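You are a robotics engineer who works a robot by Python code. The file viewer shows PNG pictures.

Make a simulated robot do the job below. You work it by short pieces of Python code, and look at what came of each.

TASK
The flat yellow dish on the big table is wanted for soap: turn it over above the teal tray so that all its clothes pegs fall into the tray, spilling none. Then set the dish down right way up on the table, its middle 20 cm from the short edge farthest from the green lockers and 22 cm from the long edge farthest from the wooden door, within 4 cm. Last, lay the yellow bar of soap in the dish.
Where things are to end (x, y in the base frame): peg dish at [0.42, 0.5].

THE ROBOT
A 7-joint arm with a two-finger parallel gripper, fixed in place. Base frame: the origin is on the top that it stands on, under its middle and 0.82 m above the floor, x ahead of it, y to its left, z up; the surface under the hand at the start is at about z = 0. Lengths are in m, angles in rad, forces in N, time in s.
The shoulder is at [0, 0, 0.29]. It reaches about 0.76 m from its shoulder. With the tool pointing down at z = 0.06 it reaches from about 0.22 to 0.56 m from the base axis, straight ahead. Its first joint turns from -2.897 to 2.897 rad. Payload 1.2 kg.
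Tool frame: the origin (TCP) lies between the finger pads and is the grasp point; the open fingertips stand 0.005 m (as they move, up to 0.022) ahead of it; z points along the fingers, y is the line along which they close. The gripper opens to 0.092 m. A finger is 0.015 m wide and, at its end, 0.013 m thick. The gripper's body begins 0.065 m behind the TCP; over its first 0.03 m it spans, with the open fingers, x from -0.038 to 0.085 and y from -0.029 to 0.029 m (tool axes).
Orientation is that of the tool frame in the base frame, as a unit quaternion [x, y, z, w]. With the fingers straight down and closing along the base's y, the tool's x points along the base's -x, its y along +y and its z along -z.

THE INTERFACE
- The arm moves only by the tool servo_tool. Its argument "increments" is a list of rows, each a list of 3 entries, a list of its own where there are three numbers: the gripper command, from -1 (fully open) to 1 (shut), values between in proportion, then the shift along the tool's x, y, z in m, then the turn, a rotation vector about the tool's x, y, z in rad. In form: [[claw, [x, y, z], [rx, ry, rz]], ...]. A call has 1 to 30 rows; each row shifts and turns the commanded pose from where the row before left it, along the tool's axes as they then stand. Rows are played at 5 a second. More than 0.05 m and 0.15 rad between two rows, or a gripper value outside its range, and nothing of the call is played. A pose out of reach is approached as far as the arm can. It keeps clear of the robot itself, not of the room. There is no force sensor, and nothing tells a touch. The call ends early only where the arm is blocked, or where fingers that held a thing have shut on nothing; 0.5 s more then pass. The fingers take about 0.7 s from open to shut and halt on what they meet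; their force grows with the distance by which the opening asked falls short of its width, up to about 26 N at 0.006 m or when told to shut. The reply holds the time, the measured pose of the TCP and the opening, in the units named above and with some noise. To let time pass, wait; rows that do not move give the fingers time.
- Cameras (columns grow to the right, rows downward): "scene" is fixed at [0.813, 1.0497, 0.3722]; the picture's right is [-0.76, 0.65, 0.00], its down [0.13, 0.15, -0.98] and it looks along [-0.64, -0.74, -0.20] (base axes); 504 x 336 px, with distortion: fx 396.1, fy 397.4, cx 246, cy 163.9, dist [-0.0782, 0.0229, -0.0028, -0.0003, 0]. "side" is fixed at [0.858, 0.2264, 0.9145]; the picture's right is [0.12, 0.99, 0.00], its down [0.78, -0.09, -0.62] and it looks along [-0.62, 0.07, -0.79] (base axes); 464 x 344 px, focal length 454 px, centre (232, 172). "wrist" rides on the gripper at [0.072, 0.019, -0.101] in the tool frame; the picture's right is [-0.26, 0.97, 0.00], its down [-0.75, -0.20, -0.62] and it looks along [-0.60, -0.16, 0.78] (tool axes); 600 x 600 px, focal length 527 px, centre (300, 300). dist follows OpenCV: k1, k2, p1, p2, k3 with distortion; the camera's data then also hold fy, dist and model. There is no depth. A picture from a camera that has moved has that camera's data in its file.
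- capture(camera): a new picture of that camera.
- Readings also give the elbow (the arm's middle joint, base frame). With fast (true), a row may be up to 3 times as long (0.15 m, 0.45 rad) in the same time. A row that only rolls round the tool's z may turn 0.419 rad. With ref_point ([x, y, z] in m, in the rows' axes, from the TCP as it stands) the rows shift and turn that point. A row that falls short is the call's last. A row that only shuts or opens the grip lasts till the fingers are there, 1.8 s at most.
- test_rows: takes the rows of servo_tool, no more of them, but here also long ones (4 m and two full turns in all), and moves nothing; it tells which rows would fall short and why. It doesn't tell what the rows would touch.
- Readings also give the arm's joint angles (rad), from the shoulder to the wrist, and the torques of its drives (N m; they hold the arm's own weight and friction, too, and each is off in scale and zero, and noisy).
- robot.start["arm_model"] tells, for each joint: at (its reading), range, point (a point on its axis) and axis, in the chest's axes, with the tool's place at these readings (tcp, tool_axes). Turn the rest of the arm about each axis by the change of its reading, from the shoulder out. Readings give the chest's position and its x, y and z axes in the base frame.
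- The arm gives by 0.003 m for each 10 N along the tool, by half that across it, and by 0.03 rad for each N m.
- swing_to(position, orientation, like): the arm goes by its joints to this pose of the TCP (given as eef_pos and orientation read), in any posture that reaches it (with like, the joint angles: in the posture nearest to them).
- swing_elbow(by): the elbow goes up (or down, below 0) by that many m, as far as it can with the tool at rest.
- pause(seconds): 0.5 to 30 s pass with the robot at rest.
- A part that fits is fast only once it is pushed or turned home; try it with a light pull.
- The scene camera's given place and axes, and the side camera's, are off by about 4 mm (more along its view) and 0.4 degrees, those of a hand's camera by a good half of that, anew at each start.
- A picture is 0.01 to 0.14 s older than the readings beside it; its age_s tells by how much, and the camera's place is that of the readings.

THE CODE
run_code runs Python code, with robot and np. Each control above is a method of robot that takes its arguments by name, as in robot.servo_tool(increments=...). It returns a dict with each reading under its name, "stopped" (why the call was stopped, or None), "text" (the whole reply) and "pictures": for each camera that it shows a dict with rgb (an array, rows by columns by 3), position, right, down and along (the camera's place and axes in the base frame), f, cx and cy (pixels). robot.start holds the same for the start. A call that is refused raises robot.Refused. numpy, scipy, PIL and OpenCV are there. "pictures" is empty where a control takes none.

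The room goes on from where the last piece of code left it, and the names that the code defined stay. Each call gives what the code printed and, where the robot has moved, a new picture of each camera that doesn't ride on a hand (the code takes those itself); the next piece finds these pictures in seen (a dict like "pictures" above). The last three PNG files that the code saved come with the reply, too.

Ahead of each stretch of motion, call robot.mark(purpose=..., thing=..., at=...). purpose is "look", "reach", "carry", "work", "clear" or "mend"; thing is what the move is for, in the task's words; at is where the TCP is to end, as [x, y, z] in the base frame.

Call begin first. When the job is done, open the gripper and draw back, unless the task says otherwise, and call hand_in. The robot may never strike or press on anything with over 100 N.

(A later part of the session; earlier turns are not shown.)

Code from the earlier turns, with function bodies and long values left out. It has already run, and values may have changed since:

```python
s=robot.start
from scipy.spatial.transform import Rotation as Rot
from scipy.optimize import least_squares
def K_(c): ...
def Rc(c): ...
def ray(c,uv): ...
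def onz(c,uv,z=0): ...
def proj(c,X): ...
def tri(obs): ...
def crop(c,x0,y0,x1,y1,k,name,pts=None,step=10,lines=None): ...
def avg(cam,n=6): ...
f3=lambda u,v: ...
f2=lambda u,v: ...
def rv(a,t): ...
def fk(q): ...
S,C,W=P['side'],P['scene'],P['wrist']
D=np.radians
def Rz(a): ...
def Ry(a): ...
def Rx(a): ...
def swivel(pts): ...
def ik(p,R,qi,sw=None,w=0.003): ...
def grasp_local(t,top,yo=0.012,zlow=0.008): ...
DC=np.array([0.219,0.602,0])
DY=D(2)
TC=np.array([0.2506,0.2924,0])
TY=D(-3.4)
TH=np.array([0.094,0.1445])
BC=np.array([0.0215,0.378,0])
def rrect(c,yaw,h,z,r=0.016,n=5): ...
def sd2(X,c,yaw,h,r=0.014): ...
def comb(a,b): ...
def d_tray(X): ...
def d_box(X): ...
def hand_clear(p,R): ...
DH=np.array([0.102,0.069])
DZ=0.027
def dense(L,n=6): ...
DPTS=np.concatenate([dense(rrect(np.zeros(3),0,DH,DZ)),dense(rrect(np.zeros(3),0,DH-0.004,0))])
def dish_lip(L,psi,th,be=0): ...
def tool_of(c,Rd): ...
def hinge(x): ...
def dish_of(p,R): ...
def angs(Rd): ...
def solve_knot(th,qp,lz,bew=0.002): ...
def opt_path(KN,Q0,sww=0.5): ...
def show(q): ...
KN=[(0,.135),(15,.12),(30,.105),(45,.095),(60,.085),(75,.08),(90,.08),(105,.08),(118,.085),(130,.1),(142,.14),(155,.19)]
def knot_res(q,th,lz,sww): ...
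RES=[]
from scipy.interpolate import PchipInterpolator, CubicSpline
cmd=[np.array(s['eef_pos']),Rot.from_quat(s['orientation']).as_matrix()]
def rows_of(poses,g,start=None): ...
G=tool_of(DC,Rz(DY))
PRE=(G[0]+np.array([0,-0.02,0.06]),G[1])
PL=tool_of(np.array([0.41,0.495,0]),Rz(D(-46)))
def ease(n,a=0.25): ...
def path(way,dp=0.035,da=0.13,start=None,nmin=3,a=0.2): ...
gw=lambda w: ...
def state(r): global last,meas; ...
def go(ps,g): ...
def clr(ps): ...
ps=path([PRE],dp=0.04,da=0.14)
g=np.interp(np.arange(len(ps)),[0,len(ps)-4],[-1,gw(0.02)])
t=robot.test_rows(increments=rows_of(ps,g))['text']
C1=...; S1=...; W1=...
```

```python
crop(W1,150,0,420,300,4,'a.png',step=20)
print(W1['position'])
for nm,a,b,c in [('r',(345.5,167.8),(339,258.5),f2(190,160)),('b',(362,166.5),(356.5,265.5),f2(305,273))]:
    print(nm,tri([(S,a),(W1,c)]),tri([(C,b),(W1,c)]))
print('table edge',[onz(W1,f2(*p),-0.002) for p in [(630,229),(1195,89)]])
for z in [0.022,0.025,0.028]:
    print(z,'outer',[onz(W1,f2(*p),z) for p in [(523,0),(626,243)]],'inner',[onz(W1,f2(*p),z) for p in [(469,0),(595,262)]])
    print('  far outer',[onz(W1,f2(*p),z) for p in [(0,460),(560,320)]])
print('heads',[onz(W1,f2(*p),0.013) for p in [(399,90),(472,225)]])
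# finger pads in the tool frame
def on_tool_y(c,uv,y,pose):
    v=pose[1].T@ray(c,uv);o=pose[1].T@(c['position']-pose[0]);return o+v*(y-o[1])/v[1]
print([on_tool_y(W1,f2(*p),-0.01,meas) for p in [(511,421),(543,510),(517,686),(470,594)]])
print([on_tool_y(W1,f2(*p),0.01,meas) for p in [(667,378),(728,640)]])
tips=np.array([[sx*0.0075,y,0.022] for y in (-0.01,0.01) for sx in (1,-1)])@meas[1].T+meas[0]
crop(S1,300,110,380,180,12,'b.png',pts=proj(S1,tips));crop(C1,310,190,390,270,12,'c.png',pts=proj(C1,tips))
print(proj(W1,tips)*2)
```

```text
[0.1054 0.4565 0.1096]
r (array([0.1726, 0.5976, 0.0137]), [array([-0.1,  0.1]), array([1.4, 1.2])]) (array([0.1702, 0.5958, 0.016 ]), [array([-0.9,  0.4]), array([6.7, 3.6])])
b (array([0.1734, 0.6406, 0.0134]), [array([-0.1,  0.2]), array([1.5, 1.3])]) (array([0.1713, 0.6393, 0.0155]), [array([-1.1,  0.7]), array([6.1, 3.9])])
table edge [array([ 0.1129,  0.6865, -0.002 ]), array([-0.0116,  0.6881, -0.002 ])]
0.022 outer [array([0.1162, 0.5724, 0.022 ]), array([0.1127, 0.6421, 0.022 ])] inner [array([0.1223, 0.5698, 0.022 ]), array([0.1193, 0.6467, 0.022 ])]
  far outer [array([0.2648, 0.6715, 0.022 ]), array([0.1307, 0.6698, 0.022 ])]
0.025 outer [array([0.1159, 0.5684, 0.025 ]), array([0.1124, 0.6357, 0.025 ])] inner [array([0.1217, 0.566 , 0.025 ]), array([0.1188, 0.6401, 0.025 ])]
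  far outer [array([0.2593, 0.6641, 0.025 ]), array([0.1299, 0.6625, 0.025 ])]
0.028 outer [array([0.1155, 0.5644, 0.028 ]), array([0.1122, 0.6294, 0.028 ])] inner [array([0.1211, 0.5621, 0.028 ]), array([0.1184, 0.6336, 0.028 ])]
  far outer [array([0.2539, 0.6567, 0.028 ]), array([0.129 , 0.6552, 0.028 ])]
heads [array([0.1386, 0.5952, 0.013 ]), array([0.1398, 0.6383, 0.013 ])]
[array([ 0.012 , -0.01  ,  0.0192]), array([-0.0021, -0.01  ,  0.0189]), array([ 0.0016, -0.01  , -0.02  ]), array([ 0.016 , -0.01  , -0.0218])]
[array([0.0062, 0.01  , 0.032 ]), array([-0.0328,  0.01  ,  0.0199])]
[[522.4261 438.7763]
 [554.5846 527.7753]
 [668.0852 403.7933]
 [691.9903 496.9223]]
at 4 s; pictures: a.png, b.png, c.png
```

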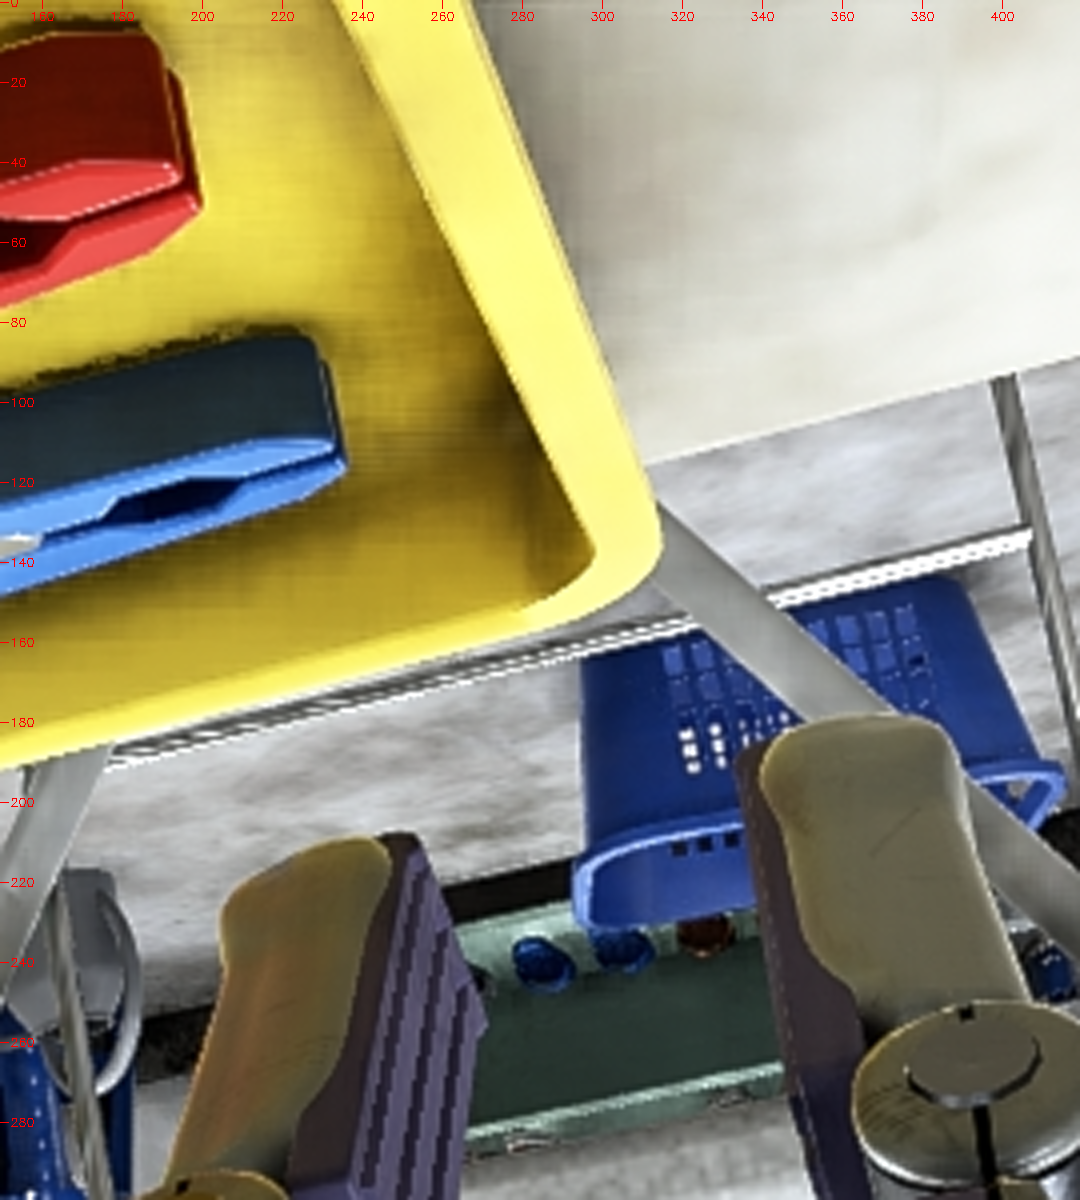

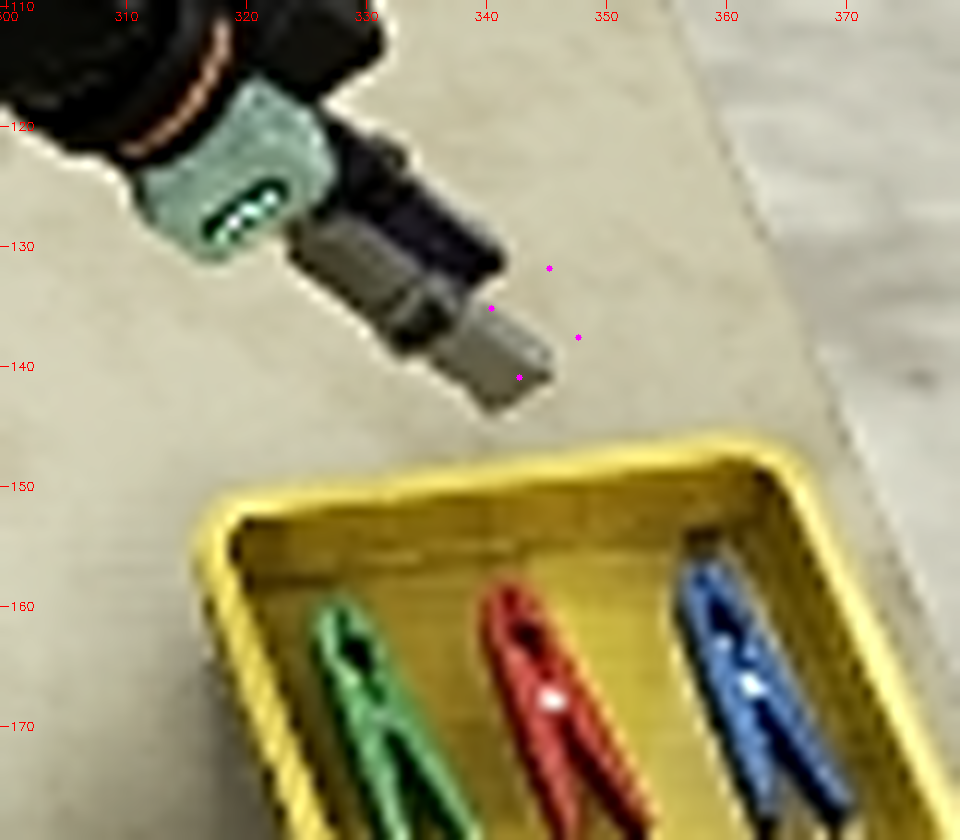

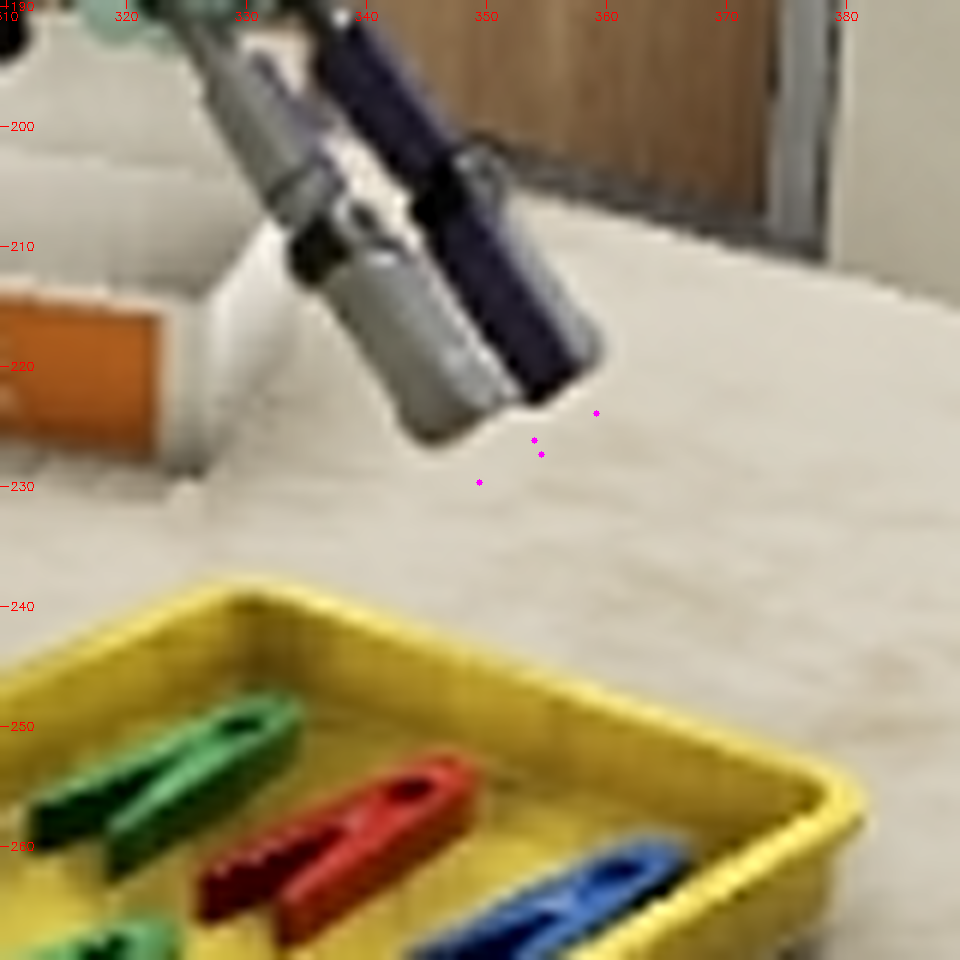

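```python
pose0=(np.array(s['eef_pos']),Rot.from_quat(s['orientation']).as_matrix());pose1=meas
def corr(c,e,pose=None):
    c=dict(c);B=np.eye(3) if pose is None else pose[1]
    dR=Rot.from_rotvec(B@e[3:]).as_matrix()
    c['position']=c['position']+B@e[:3]
    for k in ['right','down','along']: c[k]=dR@c[k]
    return c
CAMS={'S':(S,0,None),'C':(C,1,None),'W':(W,2,pose0),'W1':(W1,2,pose1)}
OB=[ # (name, obs, z known)
('g',{'S':(331.5,169.3),'C':(324,253.5)},None),('r',{'S':(345.5,167.8),'C':(339,258.5),'W1':f2(190,160)},None),('b',{'S':(362,166.5),'C':(356.5,265.5),'W1':f2(305,273)},None),
('b2',{'S':(340.5,198.3),'C':(295.5,266)},None),('g2',{'S':(356.5,196),'C':(312,272.5)},None),('r2',{'S':(373.5,194.5),'C':(330,279.5)},None),
('t1',{'S':f3(510,493),'C':f3(660,567),'W':f2(327,60)},None),('t2',{'S':f3(853,478),'C':f3(852,637)},None),('t3',{'S':f3(883,663),'C':f3(668,688)},None),('t4',{'S':f3(505,684),'C':f3(492,598),'W':f2(459,470)},None),
('flapr',{'S':(262.3,97.5),'C':f3(1005,580)},None),('flapl',{'S':(222.3,115),'C':f3(873,566)},None),
('cl1',{'S':f3(231,848),'C':f3(325,631)},0.001),('cl2',{'C':f3(240,747),'W':f2(625,705)},0.001),('cl3',{'C':f3(127,685),'W':f2(367,794)},0.001),
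('pu1',{'S':f3(155,567),'C':f3(514,568)},0.001),('pu2',{'C':f3(90,653),'W':f2(220,826)},0.001),('or1',{'S':f3(183,536),'C':f3(546,569)},0.001)]
TL=[(pose1,[0.0075,0.0105,0],'C',(353.8,223)),(pose1,[-0.0075,0.0105,0],'C',(358.5,219.8)),(pose1,[-0.0075,0.0105,0],'S',(341.8,131.5)),(pose1,[0.0075,-0.02,0],'S',(340.5,144)),(pose1,[-0.0075,-0.02,0],'S',(345.6,140.8)),
(pose1,[0.0075,-0.0105,0],'W1',f2(511,421)),(pose1,[-0.0075,-0.0105,0],'W1',f2(543,510)),(pose1,[0.0075,0.0105,0],'W1',f2(667,378))]
TL0=[(pose0,[0,-0.046,0.005],'C',(226.7,75.8)),(pose0,[0,0.052,0.005],'C',(252.7,75.8)),(pose0,[-0.0075,-0.052,0.005],'S',(178.5,60.3)),(pose0,[-0.0075,0.052,0.005],'S',(234.7,56.2))]
def ba():
    X0=np.array([tri([(CAMS[k][0],uv) for k,uv in o.items()])[0] for _,o,_ in OB])
    def f(x):
        E=x[:18].reshape(3,6);tip=x[18];X=x[19:].reshape(-1,3)
        cs={k:corr(c,E[i],po) for k,(c,i,po) in CAMS.items()}
        r=[E[0]/np.r_[[.004]*3,[.006]*3],E[1]/np.r_[[.004]*3,[.006]*3],E[2]/np.r_[[.002]*3,[.0035]*3],[(tip-0.021)/0.002]]
        for (n,o,z),Xi in zip(OB,X):
            for k,uv in o.items(): r.append((proj(cs[k],Xi)[0]-uv)/(1.5 if k[0]=='W' else 0.6))
            if z is not None: r.append([(Xi[2]-z)/0.001])
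        for po,l,k,uv in TL: r.append((proj(cs[k],po[0]+po[1]@(np.array(l)+[0,0,tip]))[0]-uv)/(2 if k[0]=='W' else 0.7))
        for po,l,k,uv in TL0: r.append((proj(cs[k],po[0]+po[1]@np.array(l))[0]-uv)/0.8)
        return np.concatenate(r)
    o=least_squares(f,np.r_[np.zeros(18),0.021,X0.ravel()],x_scale=0.002)
    return o
o=ba();E=o.x[:18].reshape(3,6);print(E,o.x[18]);print(o.fun.round(1))
for (n,_,_),X in zip(OB,o.x[19:].reshape(-1,3)): print(n,X)
W1c=corr(W1,E[2],pose1);Sc=corr(S,E[0]);Cc=corr(C,E[1])
for z in [0.019,0.022,0.025]:
    print(z,'outer',[onz(W1c,f2(*p),z) for p in [(523,0),(626,243)]],'inner',[onz(W1c,f2(*p),z) for p in [(469,0),(595,262)]])
    print('  far outer',[onz(W1c,f2(*p),z) for p in [(0,460),(560,320)]],onz(Sc,(379.3,174.5),z),onz(Sc,(323.5,180),z))
print(fk(np.array(last['joint angles']))[0],meas[0])
```

```text
[[-0.0006  0.0012 -0.0002  0.0024 -0.0011 -0.0051]
 [ 0.001   0.0032 -0.0015  0.0044 -0.0041  0.0004]
 [-0.0037 -0.0003 -0.0004 -0.0017  0.0011 -0.0012]] 0.021246572860904353
[-0.1  0.3 -0.1  0.4 -0.2 -0.8  0.2  0.8 -0.4  0.7 -0.7  0.1 -1.8 -0.1
 -0.2 -0.5  0.3 -0.3  0.1 -0.4  1.2  0.8 -0.7 -0.4  0.5  0.2 -0.1  0.1
  0.1 -0.3  0.3  0.2 -0.   0.   0.1 -0.3  0.9  0.6 -0.5 -0.2  0.6  0.4
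 -0.3  0.1 -0.2 -0.1  0.1  0.7  0.1  0.   0.1 -0.5  0.2  0.1 -0.4 -0.3
  0.3  0.3 -1.1 -0.9  0.7 -0.3 -0.7 -0.6  0.5  0.5 -0.  -0.   0.   0.
 -0.  -0.   0.   0.  -0.  -0.1  0.4  0.6  0.2  0.2 -0.  -0.2  0.1 -0.
 -0.1 -0.3 -0.   0.  -0.5  0.2 -0.1  0.1  0.2  0.3  0.2 -0.2 -0.5  0.2
 -0.4 -0.1  0.2 -0.  -0.2 -0.6 -0.3 -0.2  0.7 -0.4  0.4  0.4 -0.5  0.6
 -0.9  0.4 -1.1 -0.1 -0.5  0.3  0.2 -0.2  0.8  0.7  0.4 -0.7 -0.1 -0.
  0.4 -0.3  0.3]
g [0.1766 0.5673 0.0129]
r [0.1749 0.6043 0.013 ]
b [0.1754 0.6475 0.013 ]
b2 [0.2659 0.5664 0.0124]
g2 [0.2637 0.6069 0.0128]
r2 [0.2639 0.6494 0.0144]
t1 [0.1537 0.166  0.0679]
t2 [0.1735 0.4406 0.0719]
t3 [0.346  0.4295 0.0695]
t4 [0.3303 0.1545 0.0681]
flapr [-0.0448  0.4231  0.0735]
flapl [0.0078 0.3084 0.0726]
cl1 [ 0.4035 -0.0504  0.0012]
cl2 [0.5623 0.1765 0.0009]
cl3 [ 0.597  -0.0176  0.0012]
pu1 [ 0.1422 -0.1347  0.0012]
pu2 [ 0.6023 -0.1327  0.0009]
or1 [ 0.1115 -0.1151  0.0007]
0.019 outer [array([0.1169, 0.5822, 0.019 ]), array([0.1129, 0.6563, 0.019 ])] inner [array([0.1233, 0.5795, 0.019 ]), array([0.12  , 0.6612, 0.019 ])]
  far outer [array([0.2747, 0.6878, 0.019 ]), array([0.1321, 0.6858, 0.019 ])] [0.2096 0.6807 0.019 ] [0.2097 0.5378 0.019 ]
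0.022 outer [array([0.1165, 0.5782, 0.022 ]), array([0.1127, 0.65  , 0.022 ])] inner [array([0.1228, 0.5756, 0.022 ]), array([0.1195, 0.6547, 0.022 ])]
  far outer [array([0.2693, 0.6804, 0.022 ]), array([0.1312, 0.6785, 0.022 ])] [0.2118 0.6792 0.022 ] [0.2119 0.5368 0.022 ]
0.025 outer [array([0.1161, 0.5743, 0.025 ]), array([0.1125, 0.6436, 0.025 ])] inner [array([0.1222, 0.5718, 0.025 ]), array([0.1191, 0.6482, 0.025 ])]
  far outer [array([0.2639, 0.6731, 0.025 ]), array([0.1304, 0.6712, 0.025 ])] [0.2139 0.6777 0.025 ] [0.2141 0.5357 0.025 ]
[0.1198 0.5794 0.089 ] [0.1198 0.5811 0.0899]
at 4 s; pictures: none, as the robot has not moved
```

```python
def cal(c,name,pose=None):
    return corr(c,E[{'side':0,'scene':1,'wrist':2}[name]],(pose or meas) if name=='wrist' else None)
def look(name,n=5):
    ps=[robot.capture(camera=name)['pictures'][name] for i in range(n)]
    c=dict(ps[0]); c['rgb']=np.mean([p['rgb'].astype(float) for p in ps],0).round().astype(np.uint8)
    for k in ['position','right','down','along']: c[k]=np.mean([p[k] for p in ps],0)
    return cal(c,name)
print([onz(Sc,p,0.0225) for p in [(341,148),(365,214.7)]])
TC=np.array([0.251,0.2977,0]);TY=D(-3.7);TH=np.array([0.0925,0.143]);TZ=0.071
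DC=np.array([0.219,0.608,0]);DH=np.array([0.104,0.071]);DZ=0.0225;LIP=np.array([DH[0],0,DZ]);BC=BC+[0.001,0.006,0]
DPTS=np.concatenate([dense(rrect(np.zeros(3),0,DH,DZ)),dense(rrect(np.zeros(3),0,DH-0.004,0))])
G=(np.array([0.118,0.6065,0.0255]),G[1])
ps=path([(G[0]+[0,-0.002,0.025],G[1]),G],dp=0.014,a=0.3);print(len(ps),clr(ps))
robot.mark(purpose='reach',thing='yellow dish',at=G[0].round(3).tolist())
go(ps,gw(0.02))
W2=look('wrist');S2=look('side');C2=look('scene');pose2=meas
crop(W2,0,50,450,400,3,'a.png',lines=[proj(W2,dense(rrect(DC,DY,DH,DZ)))],step=50)
crop(S2,260,110,410,230,7,'b.png',lines=[proj(S2,rrect(DC,DY,DH,DZ))]);crop(C2,250,170,400,310,7,'c.png',lines=[proj(C2,rrect(DC,DY,DH,DZ))])
```

```text
[array([0.1152, 0.6078, 0.0225]), array([0.3231, 0.6077, 0.0225])]
8 [0.051 0.04  0.027]
stopped None t 6.0 pos [0.1172, 0.6065, 0.025] w 0.0201 q [-1.286, 1.262, 0.012, 1.175, -0.215, -0.052, -0.246] tq [0.05, -10.28, 0.18, -3.58, -0.22, -0.71, -0.02] elbow [0.0813, 0.2711, 0.3489]
err [-0.0008  0.     -0.0005] [ 0.0013  0.0012 -0.0007]
at 6 s; pictures: scene, side, a.png, b.png, c.png
```

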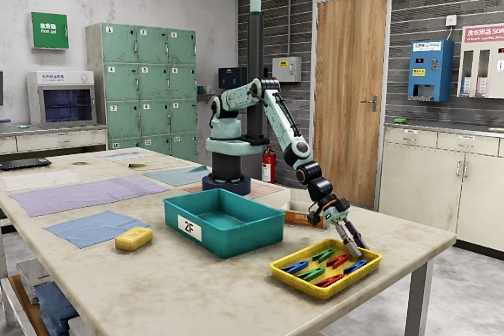

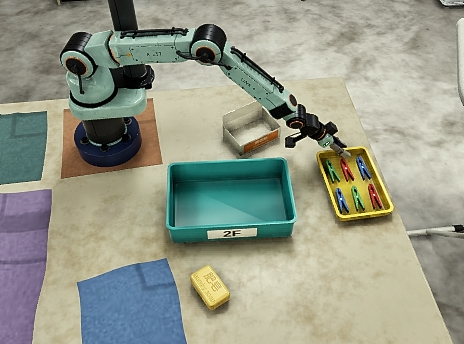

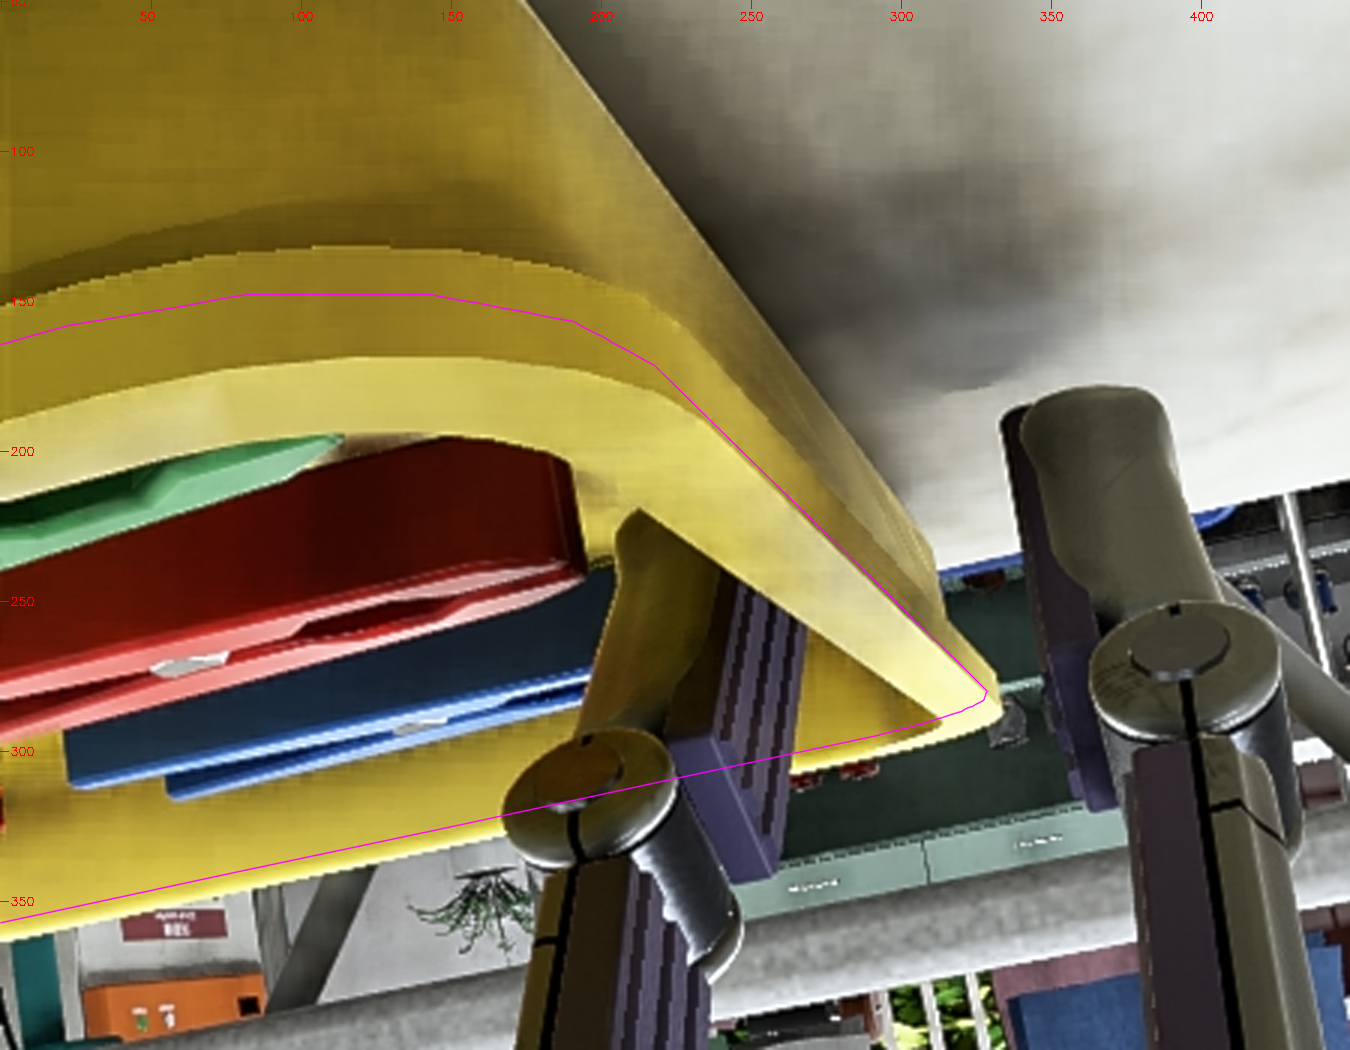

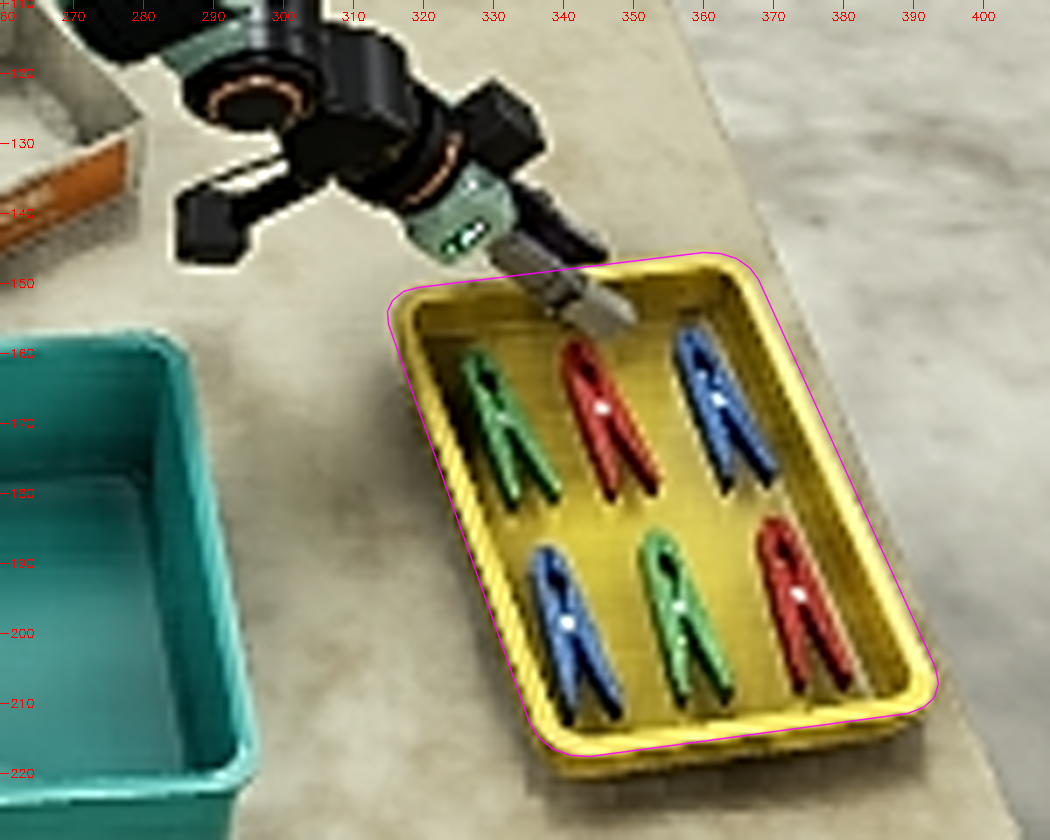

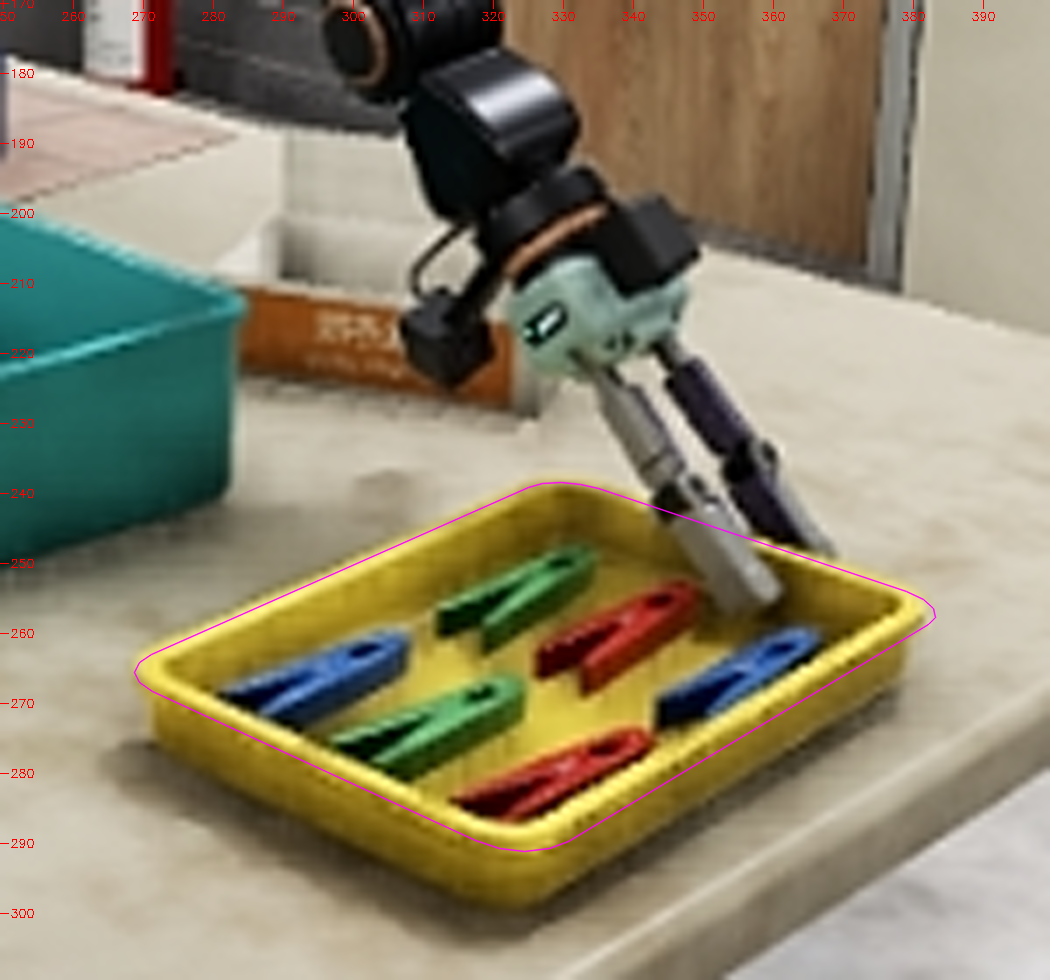

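```python
DH=np.array([0.103,0.069]);DZ=0.0245;DC=np.array([0.2185,0.607,0]);LIP=np.array([DH[0],0,DZ])
DPTS=np.concatenate([dense(rrect(np.zeros(3),0,DH,DZ)),dense(rrect(np.zeros(3),0,DH-0.004,0))])
go([G],1.0)
W3=look('wrist');S3=look('side');C3=look('scene');pose3=meas
crop(W3,0,50,450,400,3,'a.png',lines=[proj(W3,dense(rrect(DC,DY,DH,DZ)))],step=50)
crop(S3,260,110,410,230,7,'b.png',lines=[proj(S3,rrect(DC,DY,DH,DZ))]);crop(C3,250,170,400,310,7,'c.png',lines=[proj(C3,rrect(DC,DY,DH,DZ))])
```

```text
stopped None t 6.7 pos [0.1173, 0.6064, 0.0249] w 0.0031 q [-1.286, 1.262, 0.01, 1.173, -0.215, -0.052, -0.246] tq [-0.36, -10.81, 0.32, -3.39, -0.2, -0.46, 0.03] elbow [0.079, 0.2722, 0.3514]
err [-0.0007 -0.0001 -0.0006] [ 0.0013  0.0012 -0.0007]
at 7 s; pictures: scene, side, a.png, b.png, c.png
```

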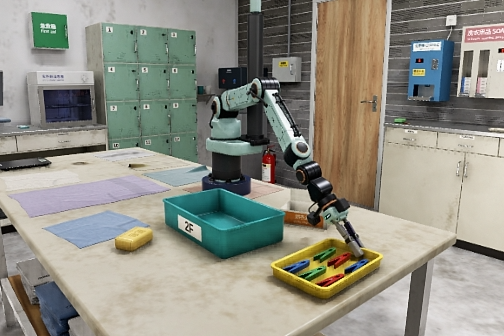

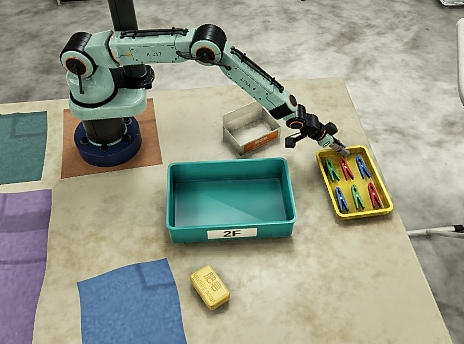

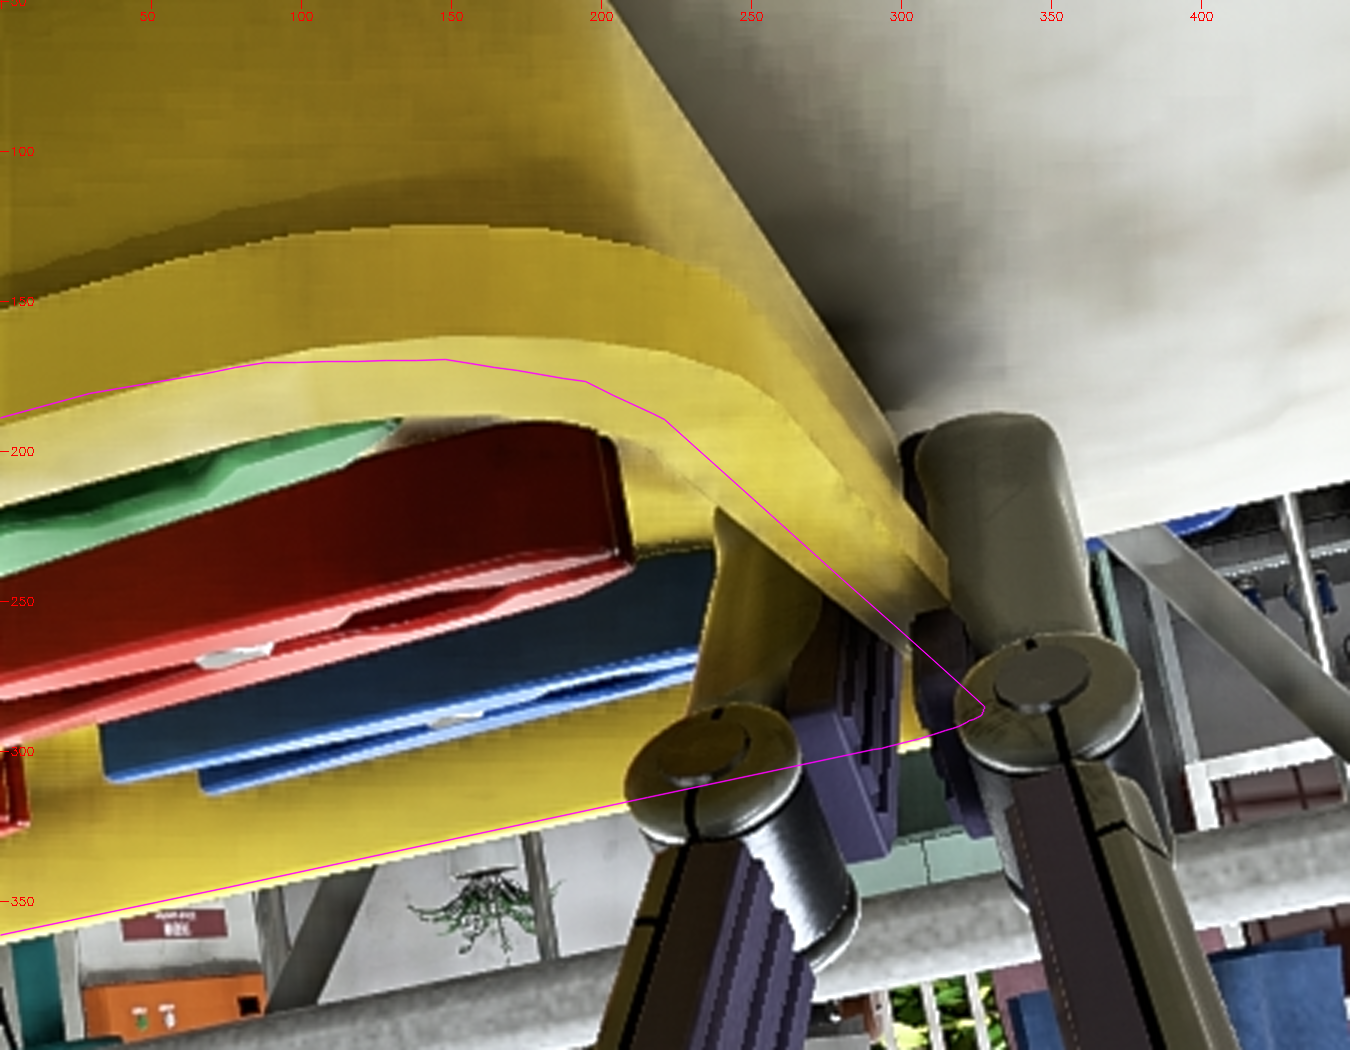

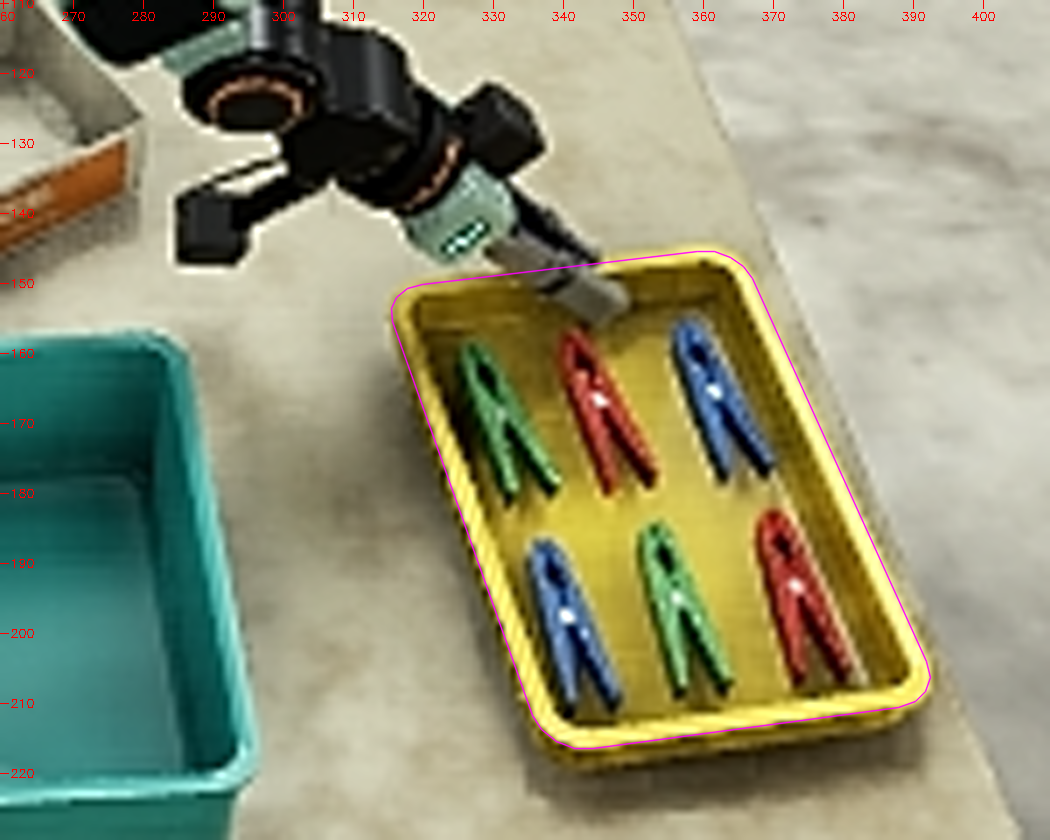

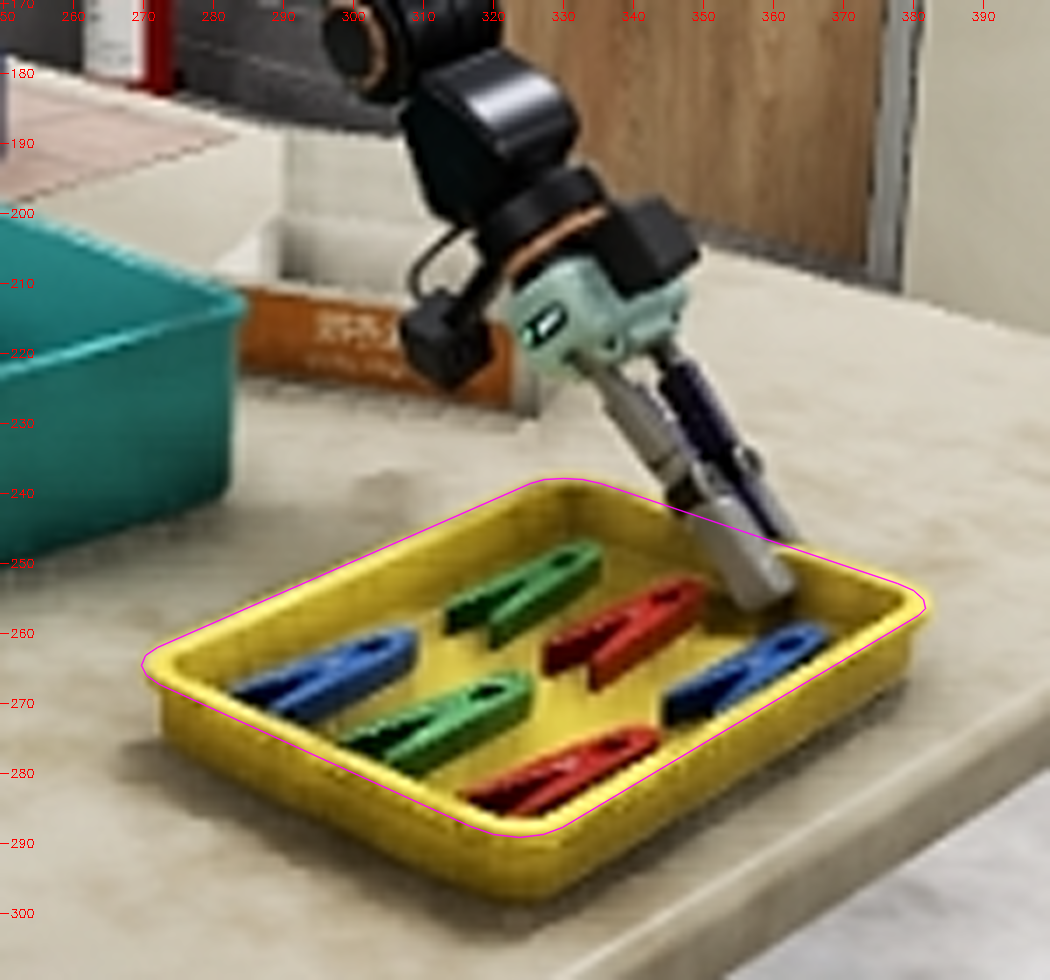

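```python
DC=DC+[-0.003,0,0]
pl=Rz(DY).T@(meas[0]-DC);Rl=Rz(DY).T@G[1];print(pl)
UP=(G[0]+[0,-0.03,0.105],G[1])
ps=path([(G[0]+[0,-0.002,0.03],G[1]),UP],dp=0.018,a=0.3);print(len(ps),clr(ps))
robot.mark(purpose='carry',thing='yellow dish',at=UP[0].round(3).tolist())
go(ps,1.0)
def view_dish(wide=False):
    global Wn,Sn,Cn
    Wn=look('wrist');Sn=look('side');Cn=look('scene');c,Rd=dish_of(*meas)
    rim=dense(rrect(np.zeros(3),0,DH,DZ))@Rd.T+c;tr=rrect(TC,TY,TH,TZ)
    crop(Wn,0,0,600,600,2,'a.png',lines=[proj(Wn,rim)],step=50)
    crop(Sn,140,30,420,320,4,'b.png',lines=[proj(Sn,rim),proj(Sn,tr)],step=20);crop(Cn,100,70,400,320,5,'c.png',lines=[proj(Cn,rim),proj(Cn,tr)],step=20)
view_dish()
```

```text
[-0.0982  0.0028  0.0249]
9 [0.052 0.041 0.03 ]
stopped None t 9.2 pos [0.1172, 0.5746, 0.1316] w 0.0031 q [-1.262, 0.911, 0.014, 1.475, -0.229, 0.0, -0.246] tq [-0.46, -11.62, -0.08, -4.23, -0.07, -1.14, -0.23] elbow [0.0742, 0.2347, 0.4439]
err [-0.0008 -0.0019  0.0011] [ 0.0013  0.0049 -0.0023]
at 9 s; pictures: scene, side, a.png, b.png, c.png
```

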